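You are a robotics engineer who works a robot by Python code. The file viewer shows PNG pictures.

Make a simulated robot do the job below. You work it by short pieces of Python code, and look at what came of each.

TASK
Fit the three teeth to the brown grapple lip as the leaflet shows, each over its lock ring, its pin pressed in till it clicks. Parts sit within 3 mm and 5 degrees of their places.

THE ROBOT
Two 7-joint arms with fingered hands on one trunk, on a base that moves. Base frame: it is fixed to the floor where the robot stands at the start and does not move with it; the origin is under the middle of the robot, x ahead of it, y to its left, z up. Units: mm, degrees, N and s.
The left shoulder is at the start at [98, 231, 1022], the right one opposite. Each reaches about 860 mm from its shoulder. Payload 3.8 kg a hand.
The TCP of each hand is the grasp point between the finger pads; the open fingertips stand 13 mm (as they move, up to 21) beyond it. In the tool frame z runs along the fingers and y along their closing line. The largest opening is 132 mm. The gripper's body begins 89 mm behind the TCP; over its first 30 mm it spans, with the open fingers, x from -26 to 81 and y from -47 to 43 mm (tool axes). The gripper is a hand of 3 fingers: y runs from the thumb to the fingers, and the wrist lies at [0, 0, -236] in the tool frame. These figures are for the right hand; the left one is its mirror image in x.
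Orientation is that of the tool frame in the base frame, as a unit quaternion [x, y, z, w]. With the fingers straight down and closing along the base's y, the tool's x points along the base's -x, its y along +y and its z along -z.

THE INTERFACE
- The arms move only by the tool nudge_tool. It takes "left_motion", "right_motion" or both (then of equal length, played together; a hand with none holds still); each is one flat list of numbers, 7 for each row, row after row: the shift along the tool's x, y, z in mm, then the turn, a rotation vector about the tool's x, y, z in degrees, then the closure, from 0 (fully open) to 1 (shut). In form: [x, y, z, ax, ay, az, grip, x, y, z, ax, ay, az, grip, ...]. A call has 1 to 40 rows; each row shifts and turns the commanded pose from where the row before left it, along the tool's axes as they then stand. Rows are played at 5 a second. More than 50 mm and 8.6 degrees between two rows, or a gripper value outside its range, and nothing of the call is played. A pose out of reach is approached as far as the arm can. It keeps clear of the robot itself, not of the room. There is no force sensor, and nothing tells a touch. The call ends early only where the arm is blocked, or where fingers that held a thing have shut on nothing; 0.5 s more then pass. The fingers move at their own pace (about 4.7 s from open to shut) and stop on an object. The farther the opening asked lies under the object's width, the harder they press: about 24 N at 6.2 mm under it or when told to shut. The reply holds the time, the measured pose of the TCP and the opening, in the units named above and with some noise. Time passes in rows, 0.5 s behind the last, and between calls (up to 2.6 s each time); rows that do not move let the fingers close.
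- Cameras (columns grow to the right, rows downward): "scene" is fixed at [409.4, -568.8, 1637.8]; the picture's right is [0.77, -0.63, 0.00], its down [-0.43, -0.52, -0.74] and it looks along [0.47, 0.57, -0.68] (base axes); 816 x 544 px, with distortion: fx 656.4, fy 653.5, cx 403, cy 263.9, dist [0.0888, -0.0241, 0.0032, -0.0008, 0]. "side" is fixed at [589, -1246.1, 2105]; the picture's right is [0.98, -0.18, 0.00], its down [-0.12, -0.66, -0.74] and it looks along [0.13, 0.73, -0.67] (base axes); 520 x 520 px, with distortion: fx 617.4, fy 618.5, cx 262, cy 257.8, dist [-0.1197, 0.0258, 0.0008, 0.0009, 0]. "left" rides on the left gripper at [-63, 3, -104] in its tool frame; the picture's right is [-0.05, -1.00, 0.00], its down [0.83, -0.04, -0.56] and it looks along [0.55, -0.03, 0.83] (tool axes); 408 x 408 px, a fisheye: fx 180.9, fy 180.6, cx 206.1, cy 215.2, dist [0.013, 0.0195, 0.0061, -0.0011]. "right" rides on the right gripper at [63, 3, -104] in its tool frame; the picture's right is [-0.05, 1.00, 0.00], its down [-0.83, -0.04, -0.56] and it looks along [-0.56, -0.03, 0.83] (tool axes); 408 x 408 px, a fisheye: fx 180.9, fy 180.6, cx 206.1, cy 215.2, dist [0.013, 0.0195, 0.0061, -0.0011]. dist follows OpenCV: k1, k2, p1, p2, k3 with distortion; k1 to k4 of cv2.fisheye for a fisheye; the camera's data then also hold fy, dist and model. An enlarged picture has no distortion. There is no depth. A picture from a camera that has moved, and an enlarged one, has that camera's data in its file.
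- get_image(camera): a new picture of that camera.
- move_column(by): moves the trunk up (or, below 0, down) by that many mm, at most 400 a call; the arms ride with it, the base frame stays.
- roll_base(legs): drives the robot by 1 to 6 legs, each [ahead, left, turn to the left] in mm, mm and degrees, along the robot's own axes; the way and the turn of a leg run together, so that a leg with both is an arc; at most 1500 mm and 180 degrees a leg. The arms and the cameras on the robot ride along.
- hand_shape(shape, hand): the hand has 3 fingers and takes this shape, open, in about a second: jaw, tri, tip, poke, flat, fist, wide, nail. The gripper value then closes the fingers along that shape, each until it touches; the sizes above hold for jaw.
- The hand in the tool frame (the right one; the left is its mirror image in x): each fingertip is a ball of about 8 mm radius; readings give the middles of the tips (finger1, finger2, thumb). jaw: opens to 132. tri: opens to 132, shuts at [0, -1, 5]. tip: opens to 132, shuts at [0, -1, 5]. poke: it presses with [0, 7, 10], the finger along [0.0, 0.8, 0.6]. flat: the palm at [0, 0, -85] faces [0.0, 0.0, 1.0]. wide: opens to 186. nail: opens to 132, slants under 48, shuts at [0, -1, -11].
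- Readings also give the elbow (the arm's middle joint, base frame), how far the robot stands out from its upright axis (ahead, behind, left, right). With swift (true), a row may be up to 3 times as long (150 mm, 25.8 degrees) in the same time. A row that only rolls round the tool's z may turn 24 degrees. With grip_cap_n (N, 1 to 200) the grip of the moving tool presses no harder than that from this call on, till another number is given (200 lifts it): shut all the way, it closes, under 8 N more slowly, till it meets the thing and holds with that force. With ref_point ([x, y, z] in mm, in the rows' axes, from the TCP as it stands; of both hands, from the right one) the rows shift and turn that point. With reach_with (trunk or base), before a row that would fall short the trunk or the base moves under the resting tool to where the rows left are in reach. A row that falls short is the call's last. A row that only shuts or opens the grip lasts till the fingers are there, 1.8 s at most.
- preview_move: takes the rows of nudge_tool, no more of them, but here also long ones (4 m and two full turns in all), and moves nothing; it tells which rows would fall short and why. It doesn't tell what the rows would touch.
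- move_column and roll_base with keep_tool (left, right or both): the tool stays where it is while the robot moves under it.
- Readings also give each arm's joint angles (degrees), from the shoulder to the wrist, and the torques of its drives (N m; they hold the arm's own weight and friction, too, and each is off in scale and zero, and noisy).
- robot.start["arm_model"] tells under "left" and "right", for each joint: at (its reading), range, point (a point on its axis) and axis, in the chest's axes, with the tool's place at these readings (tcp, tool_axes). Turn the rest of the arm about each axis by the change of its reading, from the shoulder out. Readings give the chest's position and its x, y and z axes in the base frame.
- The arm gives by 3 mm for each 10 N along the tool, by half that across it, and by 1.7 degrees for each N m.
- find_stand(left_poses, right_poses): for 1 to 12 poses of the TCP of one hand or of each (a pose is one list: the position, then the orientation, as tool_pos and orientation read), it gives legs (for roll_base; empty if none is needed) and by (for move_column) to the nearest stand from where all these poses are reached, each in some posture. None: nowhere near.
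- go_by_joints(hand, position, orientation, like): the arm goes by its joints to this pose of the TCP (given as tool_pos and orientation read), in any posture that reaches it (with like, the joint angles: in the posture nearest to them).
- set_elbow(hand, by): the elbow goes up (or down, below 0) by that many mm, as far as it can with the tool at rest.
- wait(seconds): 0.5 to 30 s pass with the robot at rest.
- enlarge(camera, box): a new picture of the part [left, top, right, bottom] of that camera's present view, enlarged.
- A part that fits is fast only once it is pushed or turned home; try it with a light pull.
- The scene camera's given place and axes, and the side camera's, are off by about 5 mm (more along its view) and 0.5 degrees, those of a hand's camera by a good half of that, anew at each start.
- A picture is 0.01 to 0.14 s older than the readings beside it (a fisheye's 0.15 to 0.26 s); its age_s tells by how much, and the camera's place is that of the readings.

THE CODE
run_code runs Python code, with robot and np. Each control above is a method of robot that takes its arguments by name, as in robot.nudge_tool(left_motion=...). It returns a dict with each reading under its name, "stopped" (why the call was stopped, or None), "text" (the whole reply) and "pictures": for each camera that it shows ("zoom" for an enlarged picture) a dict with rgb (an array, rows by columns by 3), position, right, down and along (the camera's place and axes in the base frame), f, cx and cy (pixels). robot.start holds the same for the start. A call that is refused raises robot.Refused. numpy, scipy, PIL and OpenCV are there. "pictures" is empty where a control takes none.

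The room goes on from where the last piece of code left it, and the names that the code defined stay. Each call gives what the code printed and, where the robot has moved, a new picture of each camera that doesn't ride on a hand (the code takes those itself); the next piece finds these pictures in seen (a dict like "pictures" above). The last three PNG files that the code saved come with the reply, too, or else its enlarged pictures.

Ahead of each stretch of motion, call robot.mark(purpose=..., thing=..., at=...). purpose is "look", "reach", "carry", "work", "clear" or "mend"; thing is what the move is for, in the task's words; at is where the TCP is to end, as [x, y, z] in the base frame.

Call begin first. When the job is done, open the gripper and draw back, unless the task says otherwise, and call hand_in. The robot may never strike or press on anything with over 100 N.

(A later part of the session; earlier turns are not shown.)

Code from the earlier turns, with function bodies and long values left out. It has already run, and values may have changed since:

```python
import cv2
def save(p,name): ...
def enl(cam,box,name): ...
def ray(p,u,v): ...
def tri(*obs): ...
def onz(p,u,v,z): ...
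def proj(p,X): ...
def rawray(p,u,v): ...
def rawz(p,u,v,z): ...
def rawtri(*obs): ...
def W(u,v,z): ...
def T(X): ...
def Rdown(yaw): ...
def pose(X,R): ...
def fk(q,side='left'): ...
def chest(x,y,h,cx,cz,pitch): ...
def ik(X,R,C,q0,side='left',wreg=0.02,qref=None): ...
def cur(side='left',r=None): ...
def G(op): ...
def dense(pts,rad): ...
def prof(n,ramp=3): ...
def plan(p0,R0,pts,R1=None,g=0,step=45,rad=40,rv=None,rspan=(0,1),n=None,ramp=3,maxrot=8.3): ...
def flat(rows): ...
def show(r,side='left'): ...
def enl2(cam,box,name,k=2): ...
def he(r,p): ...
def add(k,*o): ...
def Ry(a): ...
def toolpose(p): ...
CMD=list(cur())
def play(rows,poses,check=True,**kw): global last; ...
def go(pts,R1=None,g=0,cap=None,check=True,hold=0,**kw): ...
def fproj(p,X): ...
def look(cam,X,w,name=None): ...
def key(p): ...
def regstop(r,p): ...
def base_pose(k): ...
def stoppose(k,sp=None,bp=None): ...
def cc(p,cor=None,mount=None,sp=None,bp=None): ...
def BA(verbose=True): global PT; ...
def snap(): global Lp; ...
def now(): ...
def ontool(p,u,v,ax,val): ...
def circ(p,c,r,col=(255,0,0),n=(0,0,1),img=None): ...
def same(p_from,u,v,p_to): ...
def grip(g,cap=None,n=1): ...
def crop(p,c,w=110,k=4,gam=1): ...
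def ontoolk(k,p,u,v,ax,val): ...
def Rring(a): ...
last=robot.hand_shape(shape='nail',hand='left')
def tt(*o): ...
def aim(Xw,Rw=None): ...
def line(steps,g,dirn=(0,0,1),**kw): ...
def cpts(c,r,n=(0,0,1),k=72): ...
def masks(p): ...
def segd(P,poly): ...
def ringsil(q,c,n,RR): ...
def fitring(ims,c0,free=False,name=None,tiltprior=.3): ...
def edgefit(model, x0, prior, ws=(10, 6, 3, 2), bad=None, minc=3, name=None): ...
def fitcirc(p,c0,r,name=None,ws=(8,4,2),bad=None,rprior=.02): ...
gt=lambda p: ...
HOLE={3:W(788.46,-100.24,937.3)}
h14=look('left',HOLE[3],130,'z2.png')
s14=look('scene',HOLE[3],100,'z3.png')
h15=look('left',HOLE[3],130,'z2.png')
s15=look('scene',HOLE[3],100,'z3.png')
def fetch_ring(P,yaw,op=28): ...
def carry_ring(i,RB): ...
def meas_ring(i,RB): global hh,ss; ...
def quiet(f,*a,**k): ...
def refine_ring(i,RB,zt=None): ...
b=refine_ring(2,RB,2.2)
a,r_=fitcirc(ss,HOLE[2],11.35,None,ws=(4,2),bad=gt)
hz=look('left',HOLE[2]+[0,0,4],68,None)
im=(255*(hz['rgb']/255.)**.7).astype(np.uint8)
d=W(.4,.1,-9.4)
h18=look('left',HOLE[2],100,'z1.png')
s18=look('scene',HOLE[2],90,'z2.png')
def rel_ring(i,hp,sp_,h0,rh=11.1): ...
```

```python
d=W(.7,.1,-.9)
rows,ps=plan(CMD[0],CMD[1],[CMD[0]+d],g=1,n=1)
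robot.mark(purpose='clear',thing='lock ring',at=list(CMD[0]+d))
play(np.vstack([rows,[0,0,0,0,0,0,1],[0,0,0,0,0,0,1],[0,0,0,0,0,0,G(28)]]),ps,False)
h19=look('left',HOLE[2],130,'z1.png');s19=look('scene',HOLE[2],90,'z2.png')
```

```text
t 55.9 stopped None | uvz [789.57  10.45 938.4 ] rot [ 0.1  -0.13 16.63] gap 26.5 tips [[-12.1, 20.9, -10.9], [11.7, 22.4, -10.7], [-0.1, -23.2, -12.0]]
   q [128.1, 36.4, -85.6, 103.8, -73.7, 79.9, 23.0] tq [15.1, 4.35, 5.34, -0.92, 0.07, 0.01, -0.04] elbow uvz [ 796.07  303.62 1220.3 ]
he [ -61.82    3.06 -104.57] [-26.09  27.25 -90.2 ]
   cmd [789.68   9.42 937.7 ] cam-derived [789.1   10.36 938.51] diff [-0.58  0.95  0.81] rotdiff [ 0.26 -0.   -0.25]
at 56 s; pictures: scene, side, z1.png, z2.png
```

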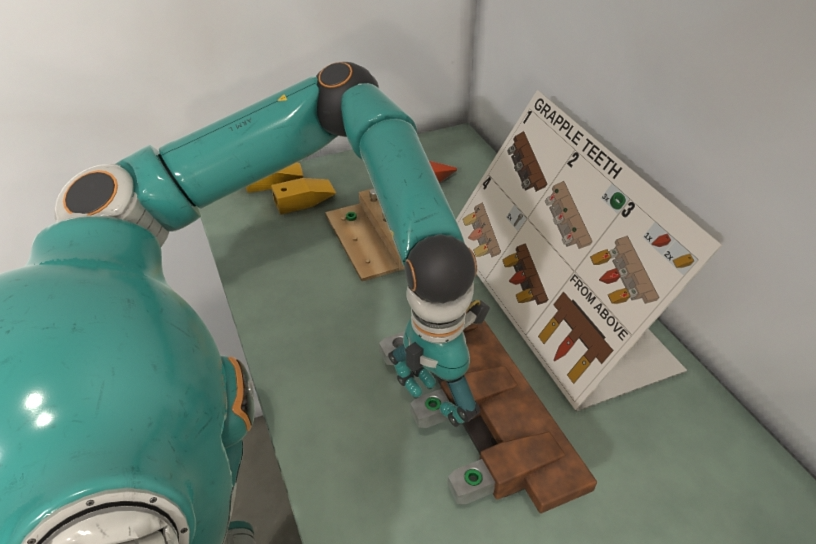

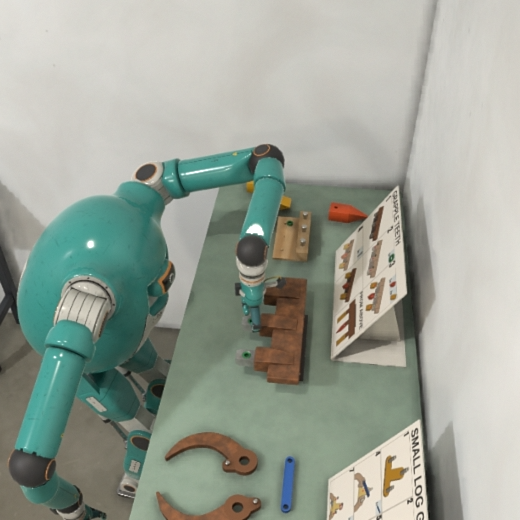

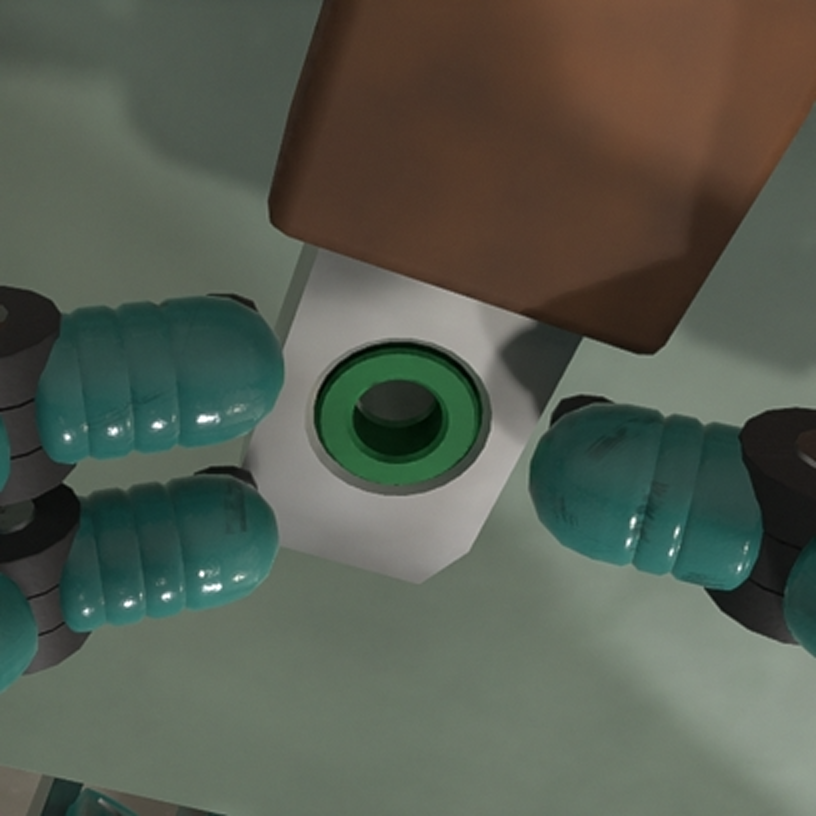

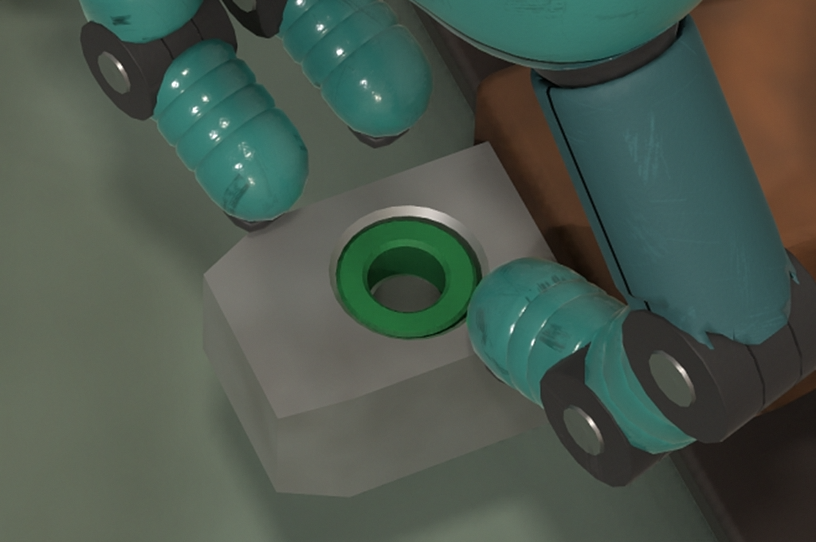

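```python
fetch_ring(PT['ring1']+W(-.4,0,0),-8)
h20=look('left',PT['ring1'],110,'z1.png')
s20=look('scene',PT['ring1'],60,'z2.png')
```

```text
t 60.2 stopped None | uvz [852.47 504.41 862.  ] rot [ 0.    0.   -8.09] gap 26.4 tips [[-11.3, 21.7, -10.9], [11.7, 22.4, -10.7], [-0.1, -23.2, -12.0]]
   q [97.9, 104.4, -87.8, 107.6, -79.6, 71.7, -70.8] tq [8.07, 5.79, 5.16, -0.37, 0.02, -0.09, -0.03] elbow uvz [ 585.45  607.31 1189.6 ]
he [ -61.06    2.97 -105.5 ] [-25.78  27.36 -90.03]
   cmd [850.46 503.38 860.6 ] cam-derived [851.44 504.08 862.88] diff [0.98 0.7  2.28] rotdiff [-0.15  0.05 -0.07]
at 60 s; pictures: scene, side, z1.png, z2.png
```

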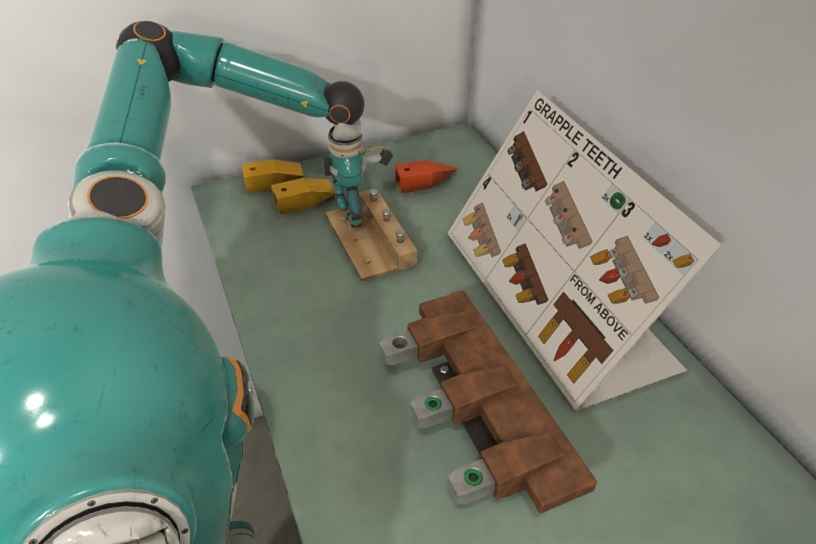

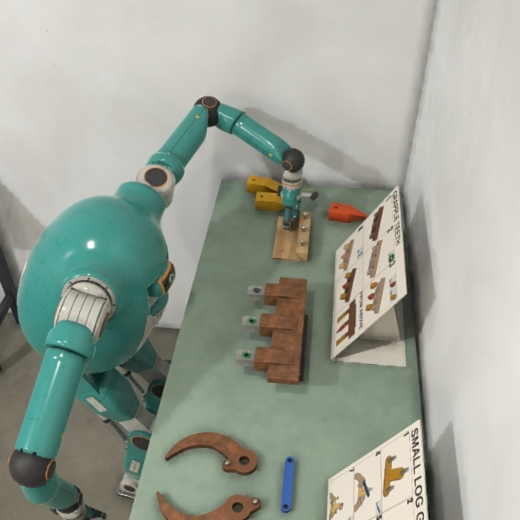

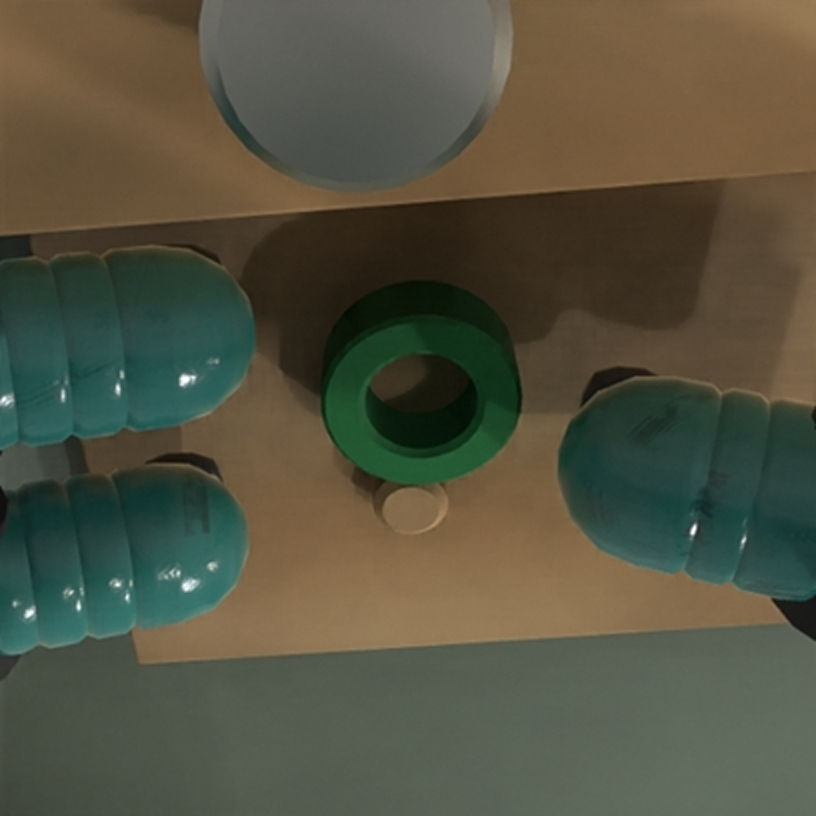

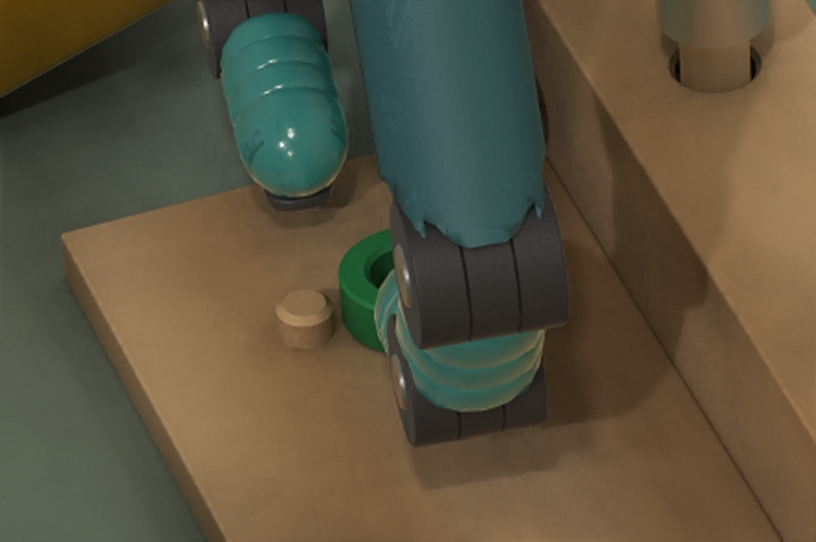

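```python
d=W(.5,-.8,-1.2)
rows,ps=plan(CMD[0],CMD[1],[CMD[0]+d],g=G(28),n=1)
play(np.vstack([rows,[0,0,0,0,0,0,1]]),ps,False,grip_cap_n=5)
if 8.5<last['left_finger_gap']<13.5:
    robot.mark(purpose='carry',thing='lock ring',at=list(HOLE[1]+[0,0,1.5]))
    line([3,6,8,5],1)
X,R=now()
h21=look('left',X+R.apply([0,0,-6]),110,'z2.png')
s21=look('scene',X+R.apply([0,0,-6]),60,'z3.png')
c,n=fitring([h21,s21],X+R.apply([-1,0,-6]),name='z1.png');RB=R.inv().apply(c-8*n-X);print(RB)
```

```text
t 61.7 stopped None | uvz [851.94 503.   861.4 ] rot [ 0.11 -0.02 -7.97] gap 9.4 tips [[-11.7, 12.0, -11.0], [11.8, 12.2, -10.0], [0.4, -15.5, -12.6]]
   q [97.8, 104.2, -87.8, 107.5, -79.7, 71.6, -70.8] tq [7.79, 4.74, 5.13, -0.5, 0.04, -0.04, -0.03] elbow uvz [ 587.93  609.5  1185.1 ]
he [ -62.18    2.93 -105.52] [-25.76  27.31 -89.86]
   cmd [850.96 502.58 859.4 ] cam-derived [852.08 502.6  862.23] diff [1.12 0.02 2.83] rotdiff [-0.07  0.01 -0.12]
t 62.9 stopped None | uvz [851.42 501.6  882.6 ] rot [ 0.11 -0.02 -7.97] gap 9.0 tips [[-11.4, 12.2, -9.9], [11.8, 12.2, -10.0], [0.3, -17.2, -11.6]]
   q [99.3, 105.3, -85.9, 107.6, -78.4, 74.9, -71.1] tq [8.53, 4.54, 5.4, -1.0, 0.1, 0.02, -0.02] elbow uvz [ 576.96  607.1  1192.6 ]
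he [ -62.61    4.88 -104.82] [-25.81  27.3  -89.95]
   cmd [850.96 502.58 881.4 ] cam-derived [852.18 503.05 882.75] diff [1.22 0.47 1.35] rotdiff [ 0.    0.   -0.04]
ring top uvz [851.23 504.37 888.11] tilt uv deg [ 1.21 -1.07] med res 0.28 []
[1.1  1.91 2.58]
at 63 s; pictures: scene, side, z2.png, z3.png, z1.png
```

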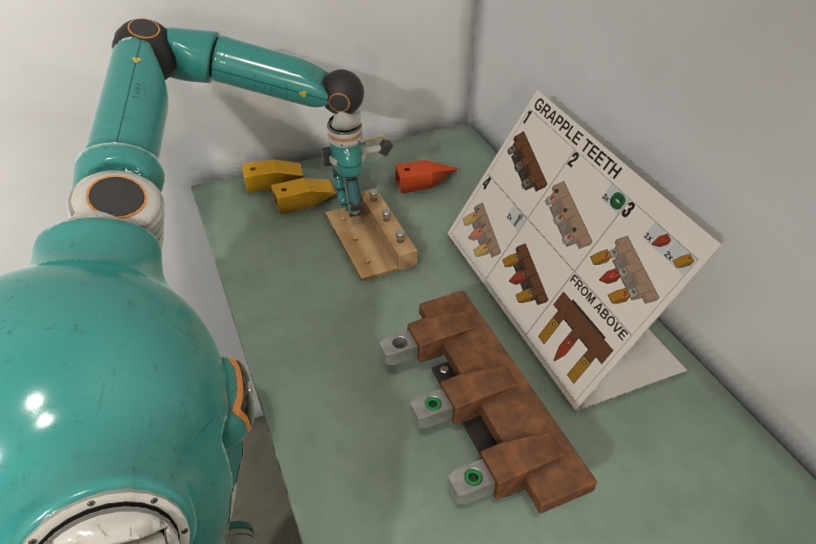

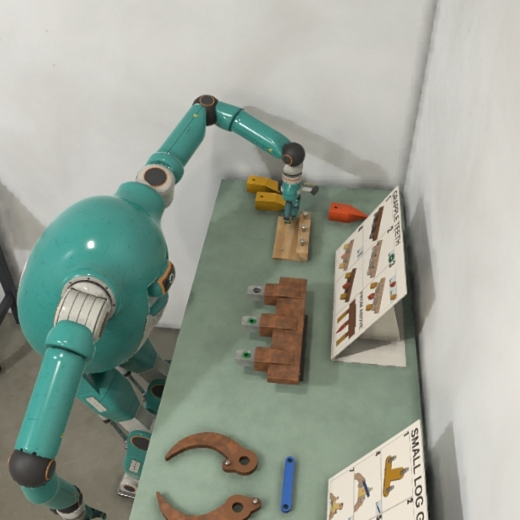

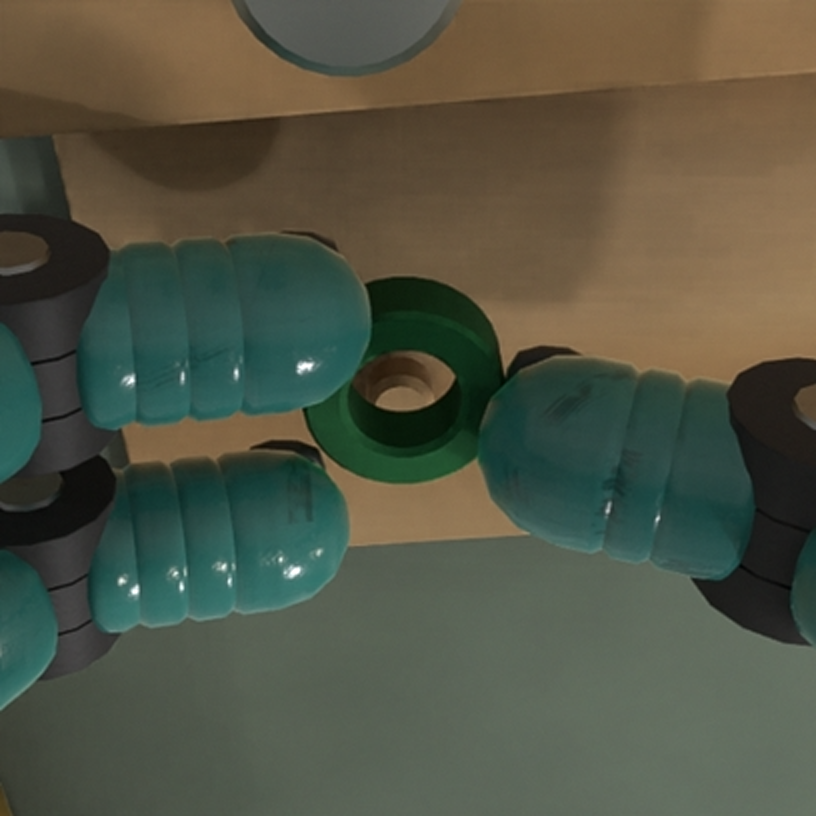

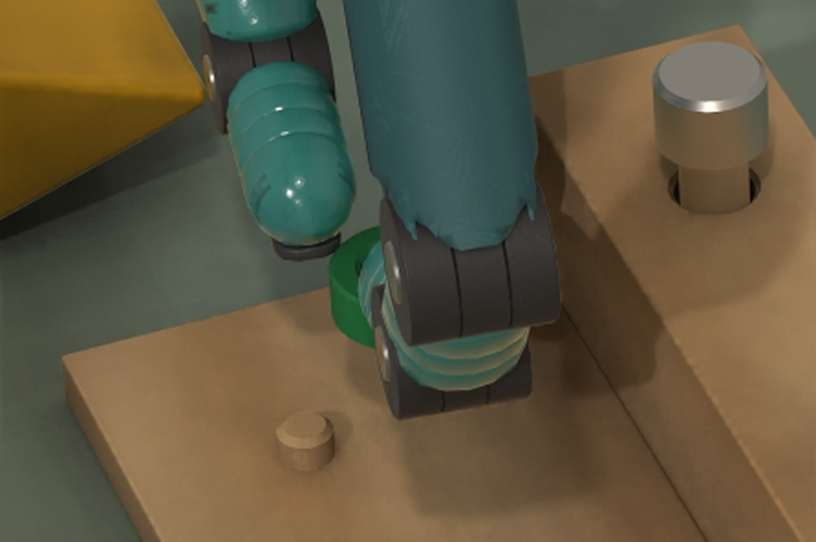

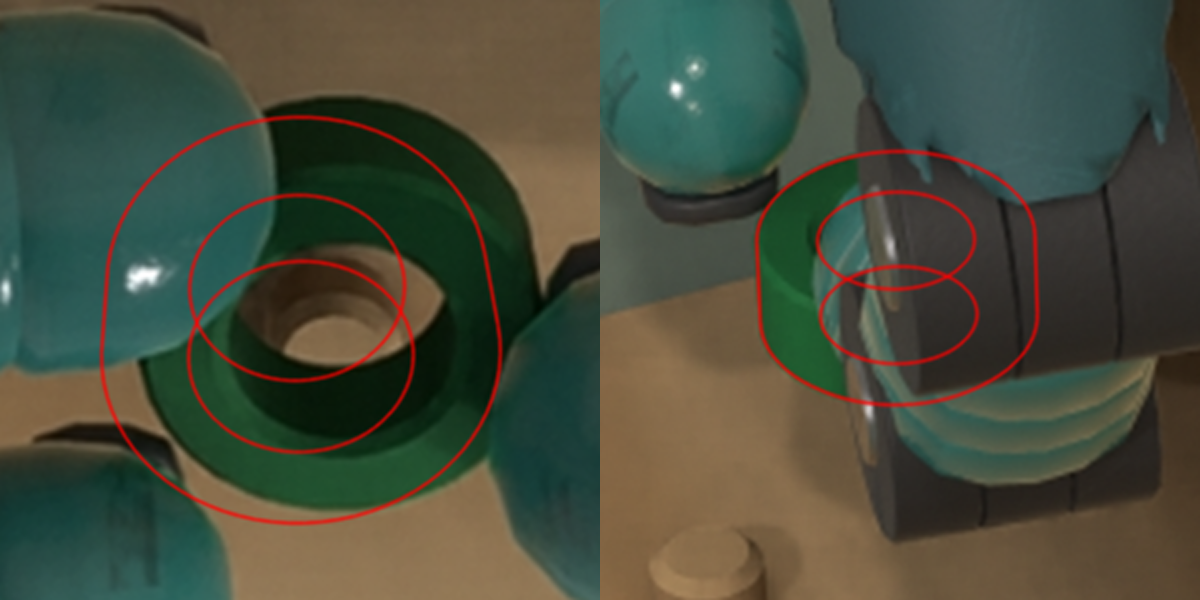

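```python
RB=np.array([.5,.25,2.2])
carry_ring(1,RB)
hh=look('left',HOLE[1]+[0,0,4],120,'z2.png');ss=look('scene',HOLE[1]+[0,0,8],80,'z3.png')
rel_ring(1,hh,ss,8)
```

```text
t 66.6 stopped None | uvz [789.07 119.13 948.3 ] rot [ 0.08 -0.24 16.86] gap 9.0 tips [[-11.4, 11.2, -11.1], [11.8, 12.2, -10.0], [0.3, -17.2, -11.6]]
   q [120.9, 55.7, -79.1, 119.8, -75.9, 84.8, 20.3] tq [14.57, 3.05, 4.82, -1.09, 0.13, 0.07, -0.1] elbow uvz [ 776.56  417.34 1205.1 ]
he [ -61.94    3.51 -103.65] [-25.9   27.48 -90.01]
   cmd [789.86 119.73 948.  ] cam-derived [788.69 119.05 947.49] diff [-1.17 -0.69 -0.51] rotdiff [-0.02 -0.09 -0.11]
edgefit n 40 med 0.43
tilts [0.5  0.41] [-0.64 -1.76] shift [0.34 0.92 0.  ]
bottom h 6 hand [-1.19 -0.82] scene [-0.    0.06]
bottom h 7 hand [-0.61 -0.57] scene [-0.34 -0.74]
bottom h 8 hand [-0.03 -0.33] scene [-0.67 -1.54]
bottom h 9 hand [ 0.54 -0.08] scene [-1.   -2.34]
bottom h 10 hand [1.12 0.16] scene [-1.34 -3.14]
at 67 s; pictures: scene, side, z2.png, z3.png, z1.png
```

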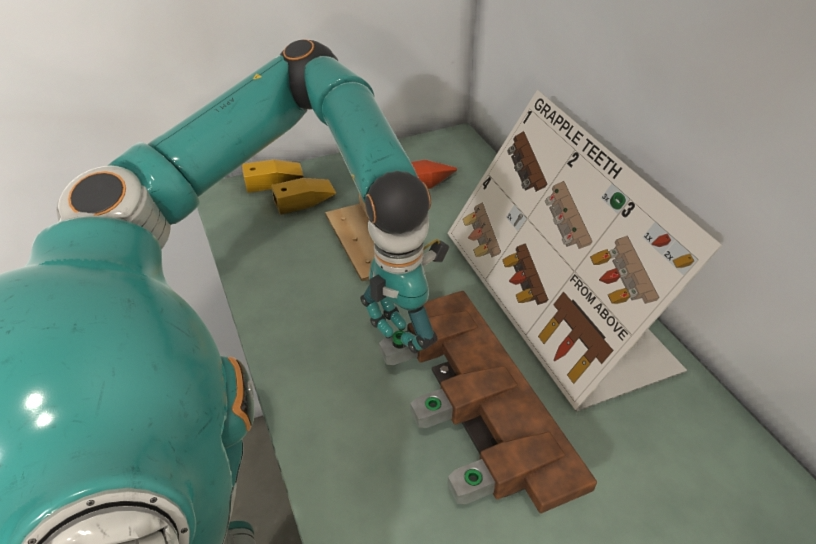

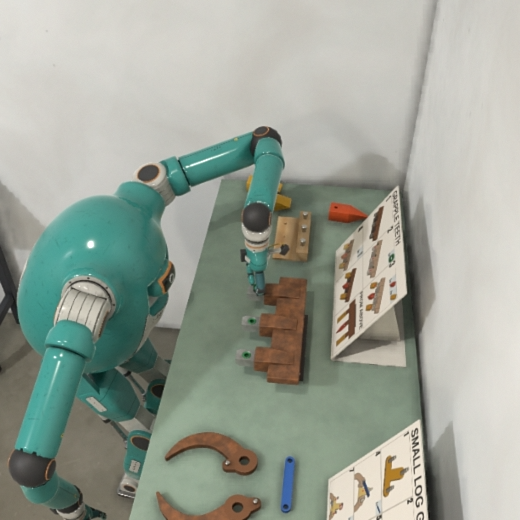

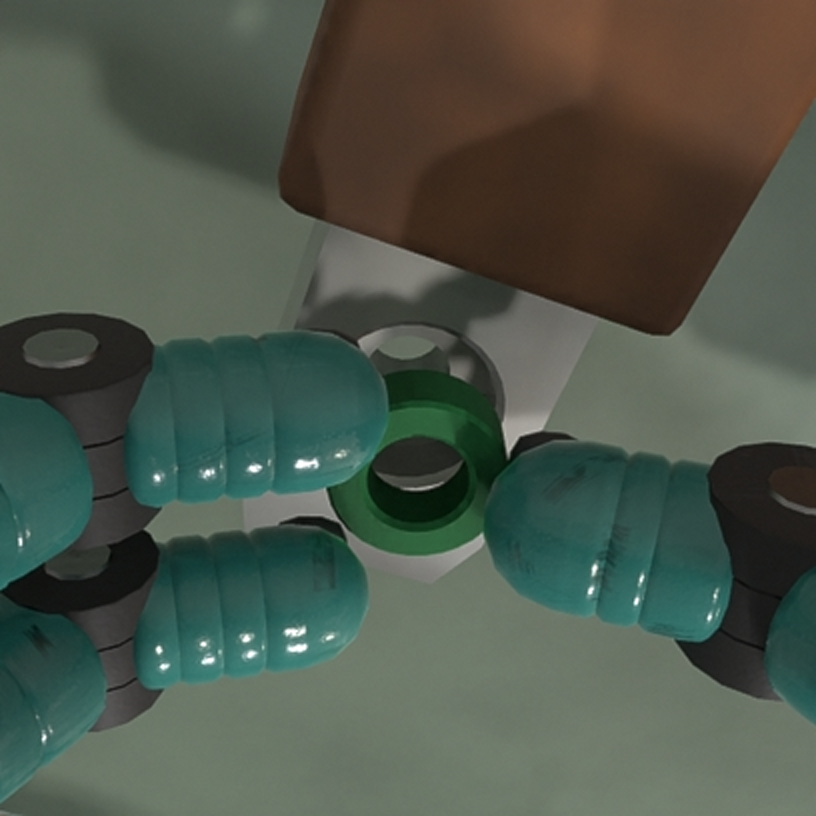

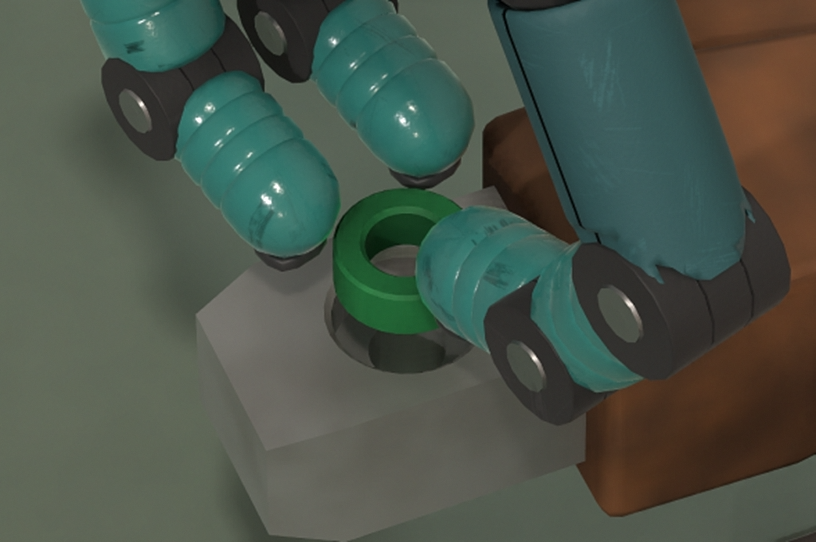

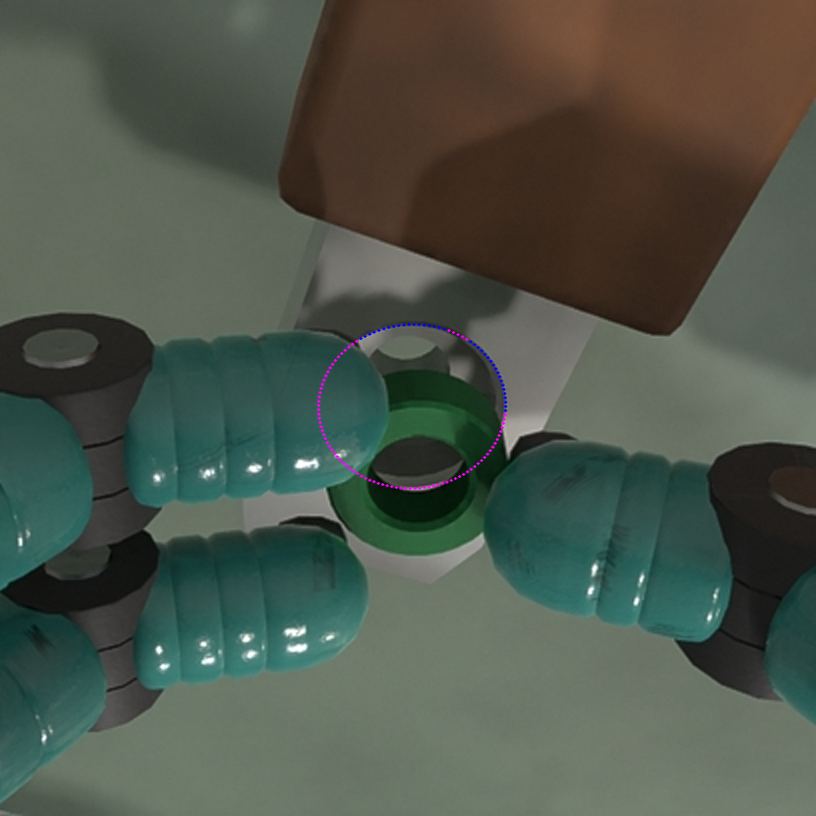

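```python
d=W(.6,.4,-9.2)
robot.mark(purpose='carry',thing='lock ring',at=list(CMD[0]+d))
go([CMD[0]+d],g=1,step=5,ramp=2)
h22=look('left',HOLE[1],100,'z3.png');s22=look('scene',HOLE[1],80,'z2.png');rel_ring(1,h22,s22,-1)
```

```text
t 67.3 stopped None | uvz [789.62 120.44 938.6 ] rot [ 0.19 -0.26 16.74] gap 8.6 tips [[-11.4, 11.2, -11.1], [11.8, 12.2, -10.0], [0.3, -17.2, -11.6]]
   q [120.0, 55.7, -79.6, 120.1, -77.1, 84.2, 20.4] tq [13.34, 2.95, 4.67, -1.15, -0.12, -0.01, -0.05] elbow uvz [ 778.22  418.45 1199.1 ]
he [ -60.74    4.16 -104.44] [-25.77  27.51 -90.08]
   cmd [790.46 120.13 938.8 ] cam-derived [788.15 120.44 938.51] diff [-2.31  0.31 -0.29] rotdiff [ 0.03 -0.16 -0.15]
edgefit n 14 med 0.27
tilts [-4.94 -8.92] [-1.21 -4.18] shift [ 0.35 -2.18  0.  ]
bottom h -3 hand [-0.61 -2.96] scene [0.69 1.15]
bottom h -2 hand [-0.04 -2.71] scene [0.36 0.36]
bottom h -1 hand [ 0.53 -2.46] scene [ 0.03 -0.43]
bottom h 0 hand [ 1.1  -2.21] scene [-0.3  -1.22]
bottom h 1 hand [ 1.67 -1.96] scene [-0.63 -2.01]
at 67 s; pictures: scene, side, z3.png, z2.png, z1.png
```

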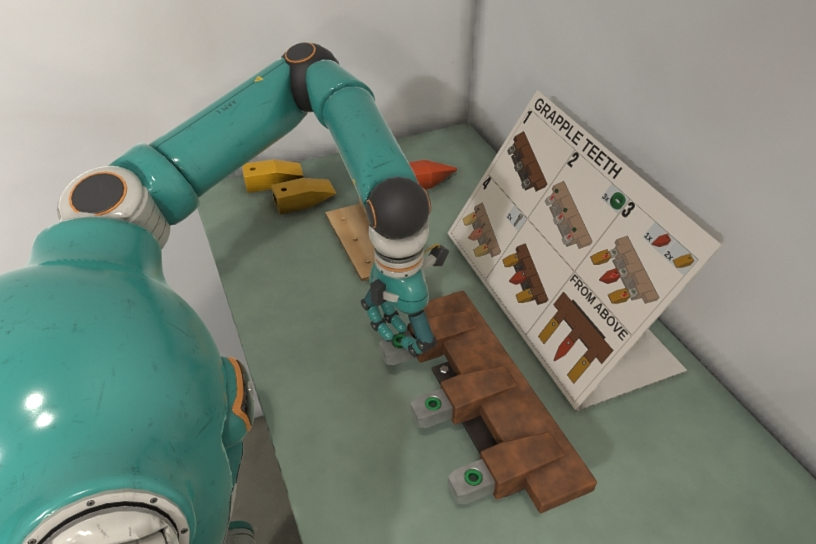

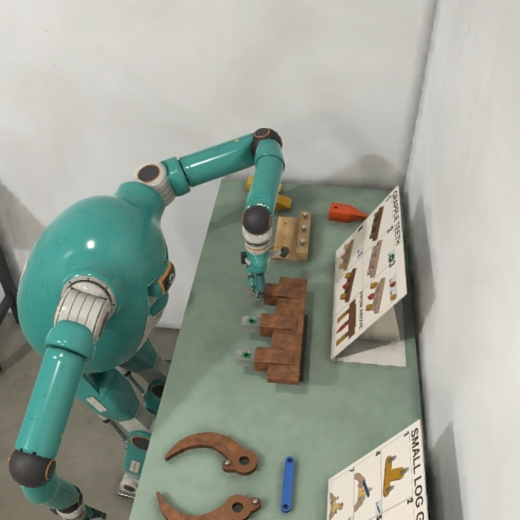

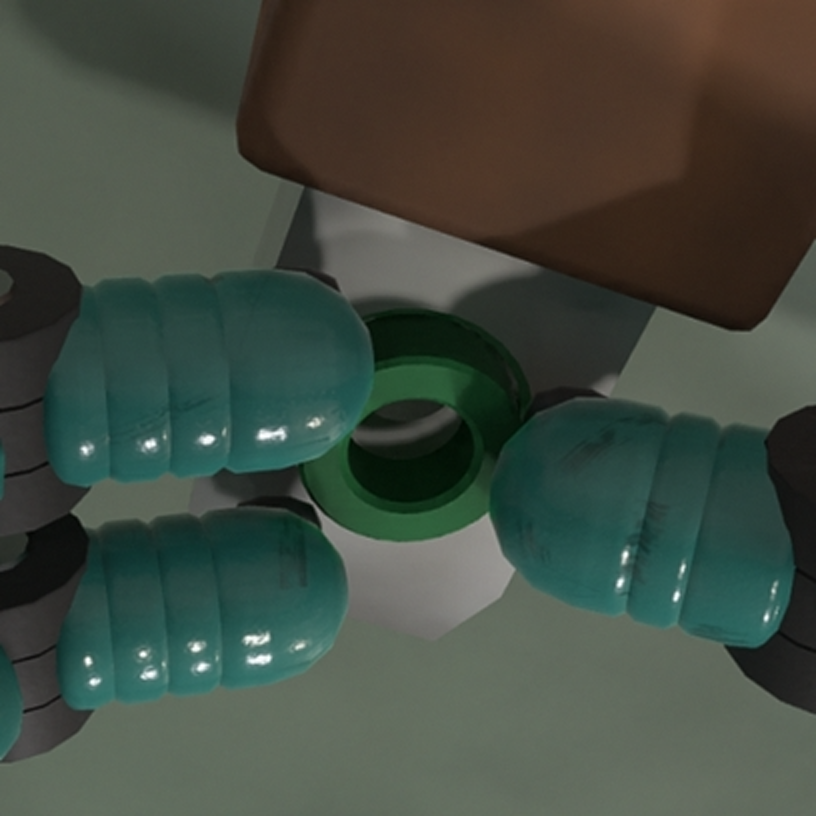

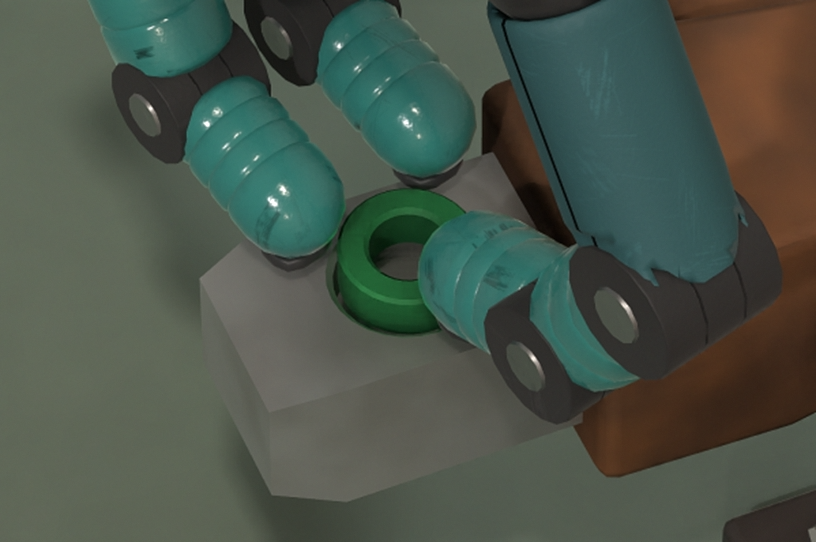

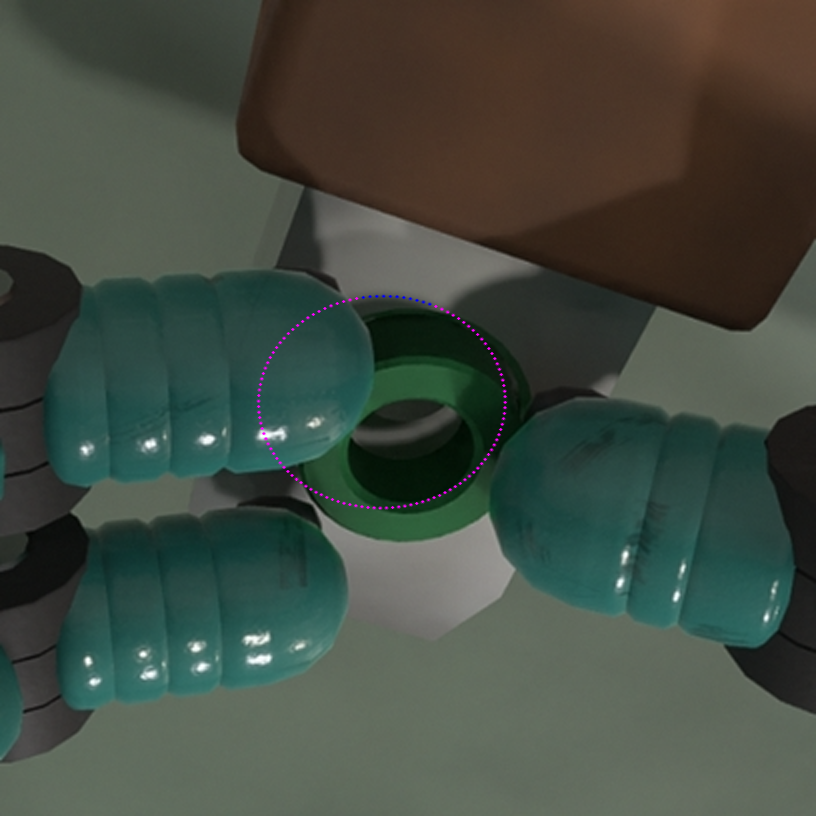

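```python
robot.mark(purpose='clear',thing='lock ring',at=list(CMD[0]))
grip(G(28))
h23=look('left',HOLE[1],150,'z1.png');s23=look('scene',HOLE[1],80,'z2.png')
```

```text
t 68.7 stopped None | uvz [789.81 120.5  938.3 ] rot [ 0.19 -0.26 16.86] gap 26.8 tips [[-11.9, 21.2, -11.0], [12.0, 21.7, -10.9], [0.3, -22.3, -12.3]]
   q [119.9, 55.7, -79.6, 120.1, -77.1, 84.2, 20.4] tq [14.1, 3.53, 5.01, -0.73, 0.06, -0.02, -0.05] elbow uvz [ 778.22  418.45 1199.1 ]
he [ -60.75    4.03 -104.44] [-25.81  27.5  -89.98]
   cmd [790.46 120.13 938.8 ] cam-derived [788.36 120.47 938.24] diff [-2.1   0.34 -0.56] rotdiff [ 0.03 -0.14 -0.13]
at 69 s; pictures: scene, side, z1.png, z2.png
```

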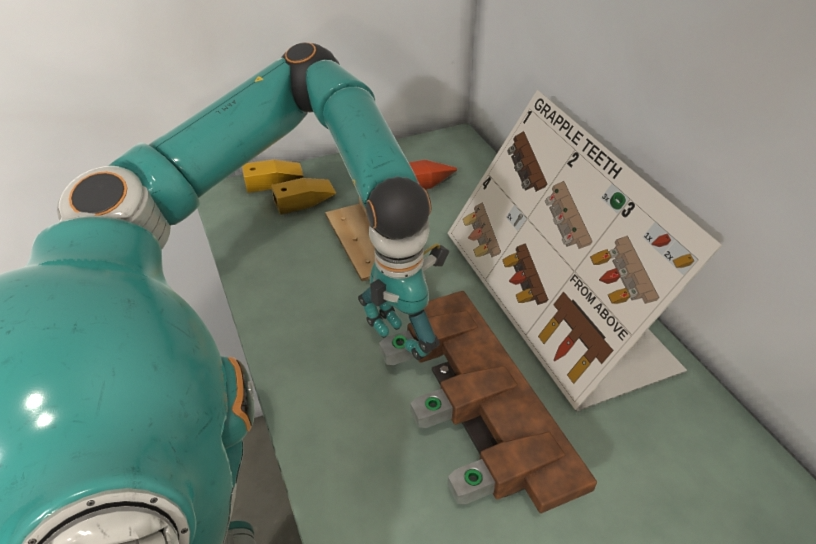

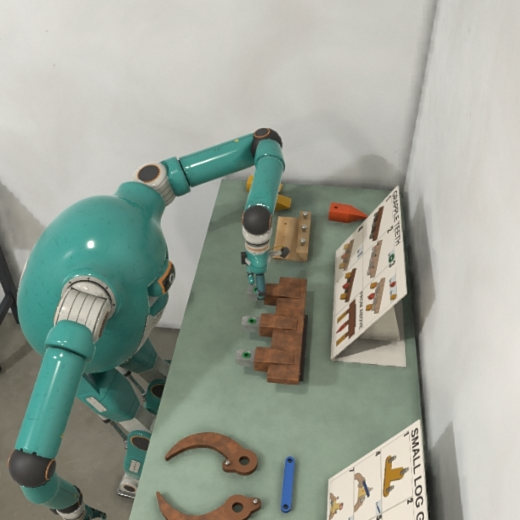

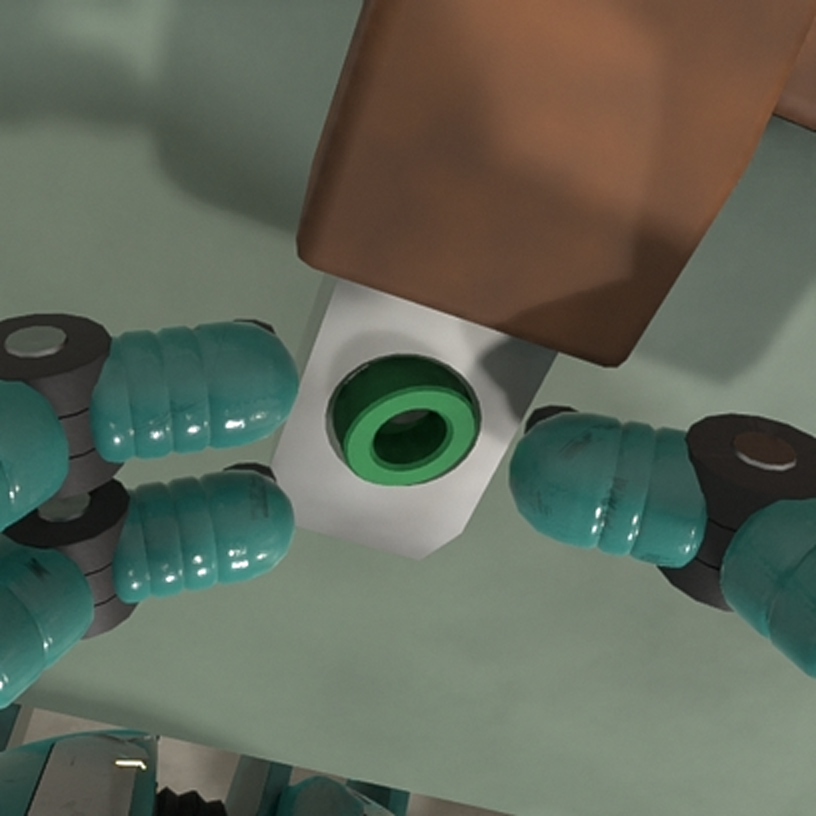

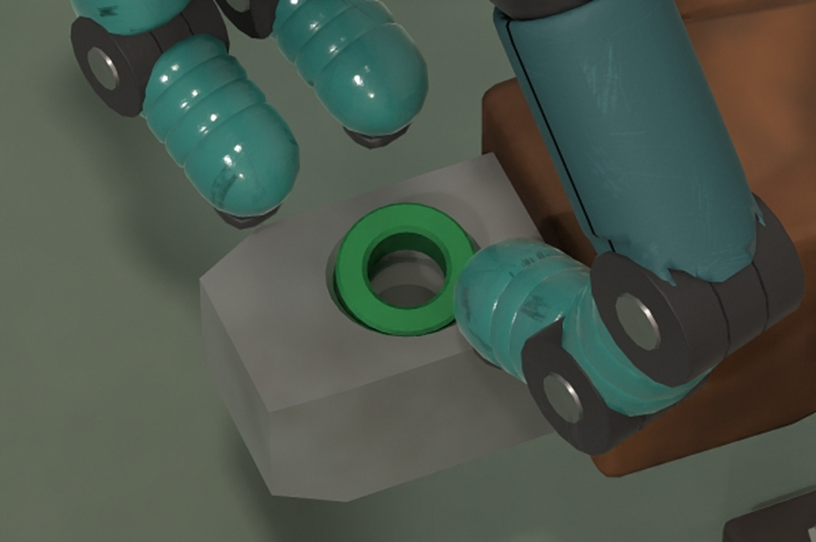

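```python
d23=look('side',HOLE[1],30,'z3.png')
cs,ns=fitring([s23],HOLE[1]+[0,0,3],name='z1.png',tiltprior=1)
hz=look('left',HOLE[1],68,'z2.png')
X,R=now();print(T(X))
for h in (2,3,4): print(T(onz(cc(s23),406.5,269,937.3+h)-HOLE[1]),T(onz(cc(h23),409.5,437,937.3+h)-onz(cc(h23),403.5,420,937.3)))
print('hole seen',T(onz(cc(h23),403.5,420,937.3)-HOLE[1]))
```

```text
ring top uvz [784.   107.33 950.43] tilt uv deg [-18.54 -47.11] med res 0.13 []
[788.94 120.48 938.26]
[-0.28 -1.    2.  ] [-1.27 -1.35  2.  ]
[-0.61 -1.79  3.  ] [-0.69 -1.09  3.  ]
[-0.94 -2.58  4.  ] [-0.1  -0.83  4.  ]
hole seen [-0.49 -0.33  0.  ]
at 69 s; pictures: z3.png, z1.png, z2.png
```

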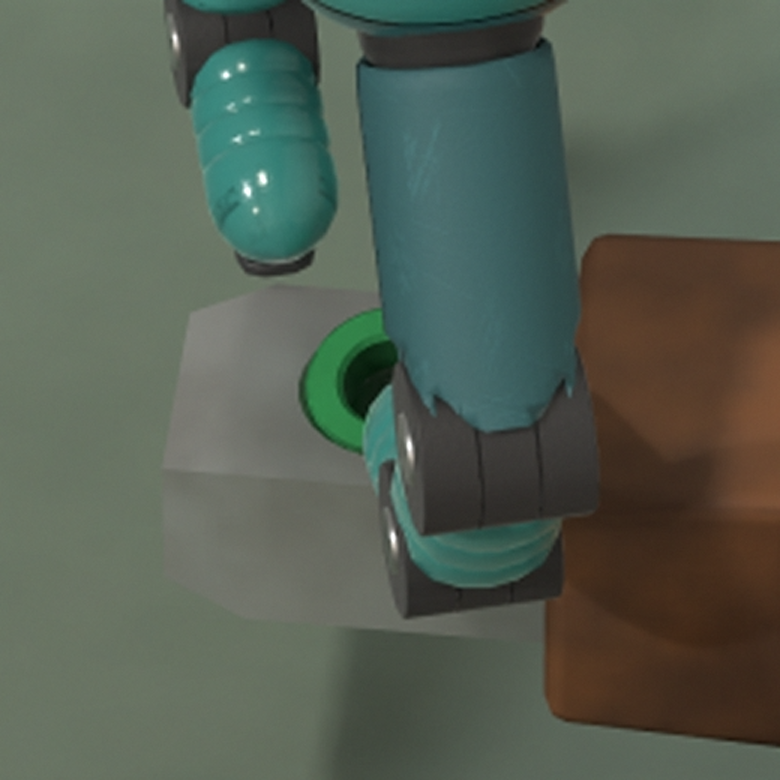

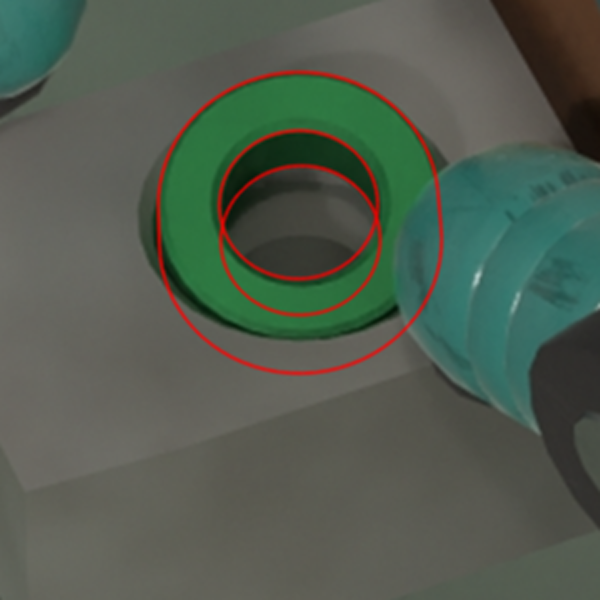

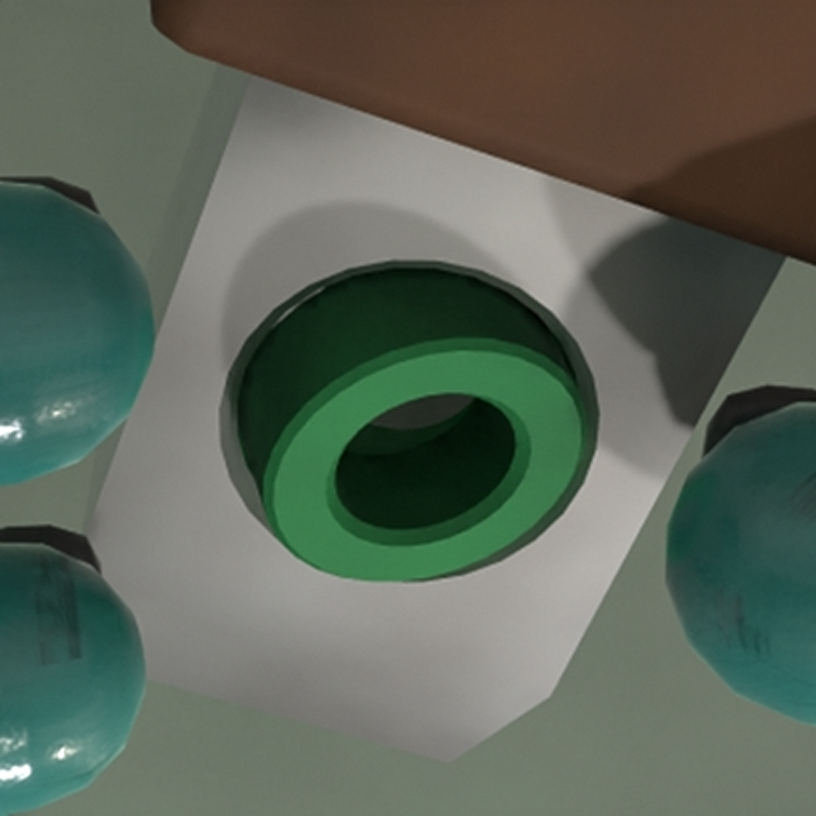

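```python
tgt=CMD[0]+CMD[1].apply([2.5,-5.3,-1.5])
robot.mark(purpose='mend',thing='lock ring',at=list(tgt))
rows,ps=plan(CMD[0],CMD[1],[CMD[0]+[0,0,1.5],tgt],g=G(28),n=3,ramp=2,rad=1)
play(np.vstack([rows,[0,0,0,0,0,0,G(16)]]),ps,False,grip_cap_n=3)
h24=look('left',HOLE[1],100,'z1.png');s24=look('scene',HOLE[1],80,'z2.png')
```

```text
t 70.7 stopped None | uvz [789.89 114.58 940.1 ] rot [ 0.19 -0.26 16.86] gap 16.3 tips [[-12.7, 15.0, -11.7], [11.6, 16.2, -10.7], [0.1, -16.9, -11.8]]
   q [120.3, 54.6, -79.5, 119.4, -76.9, 84.4, 20.9] tq [14.16, 3.56, 4.94, -0.79, 0.04, -0.02, -0.07] elbow uvz [ 780.95  408.1  1197.2 ]
he [ -62.55    3.62 -104.64] [-25.85  27.43 -89.92]
   cmd [789.62 114.33 940.3 ] cam-derived [790.22 114.83 940.22] diff [ 0.61  0.5  -0.08] rotdiff [ 0.08 -0.15 -0.21]
at 71 s; pictures: scene, side, z1.png, z2.png
```

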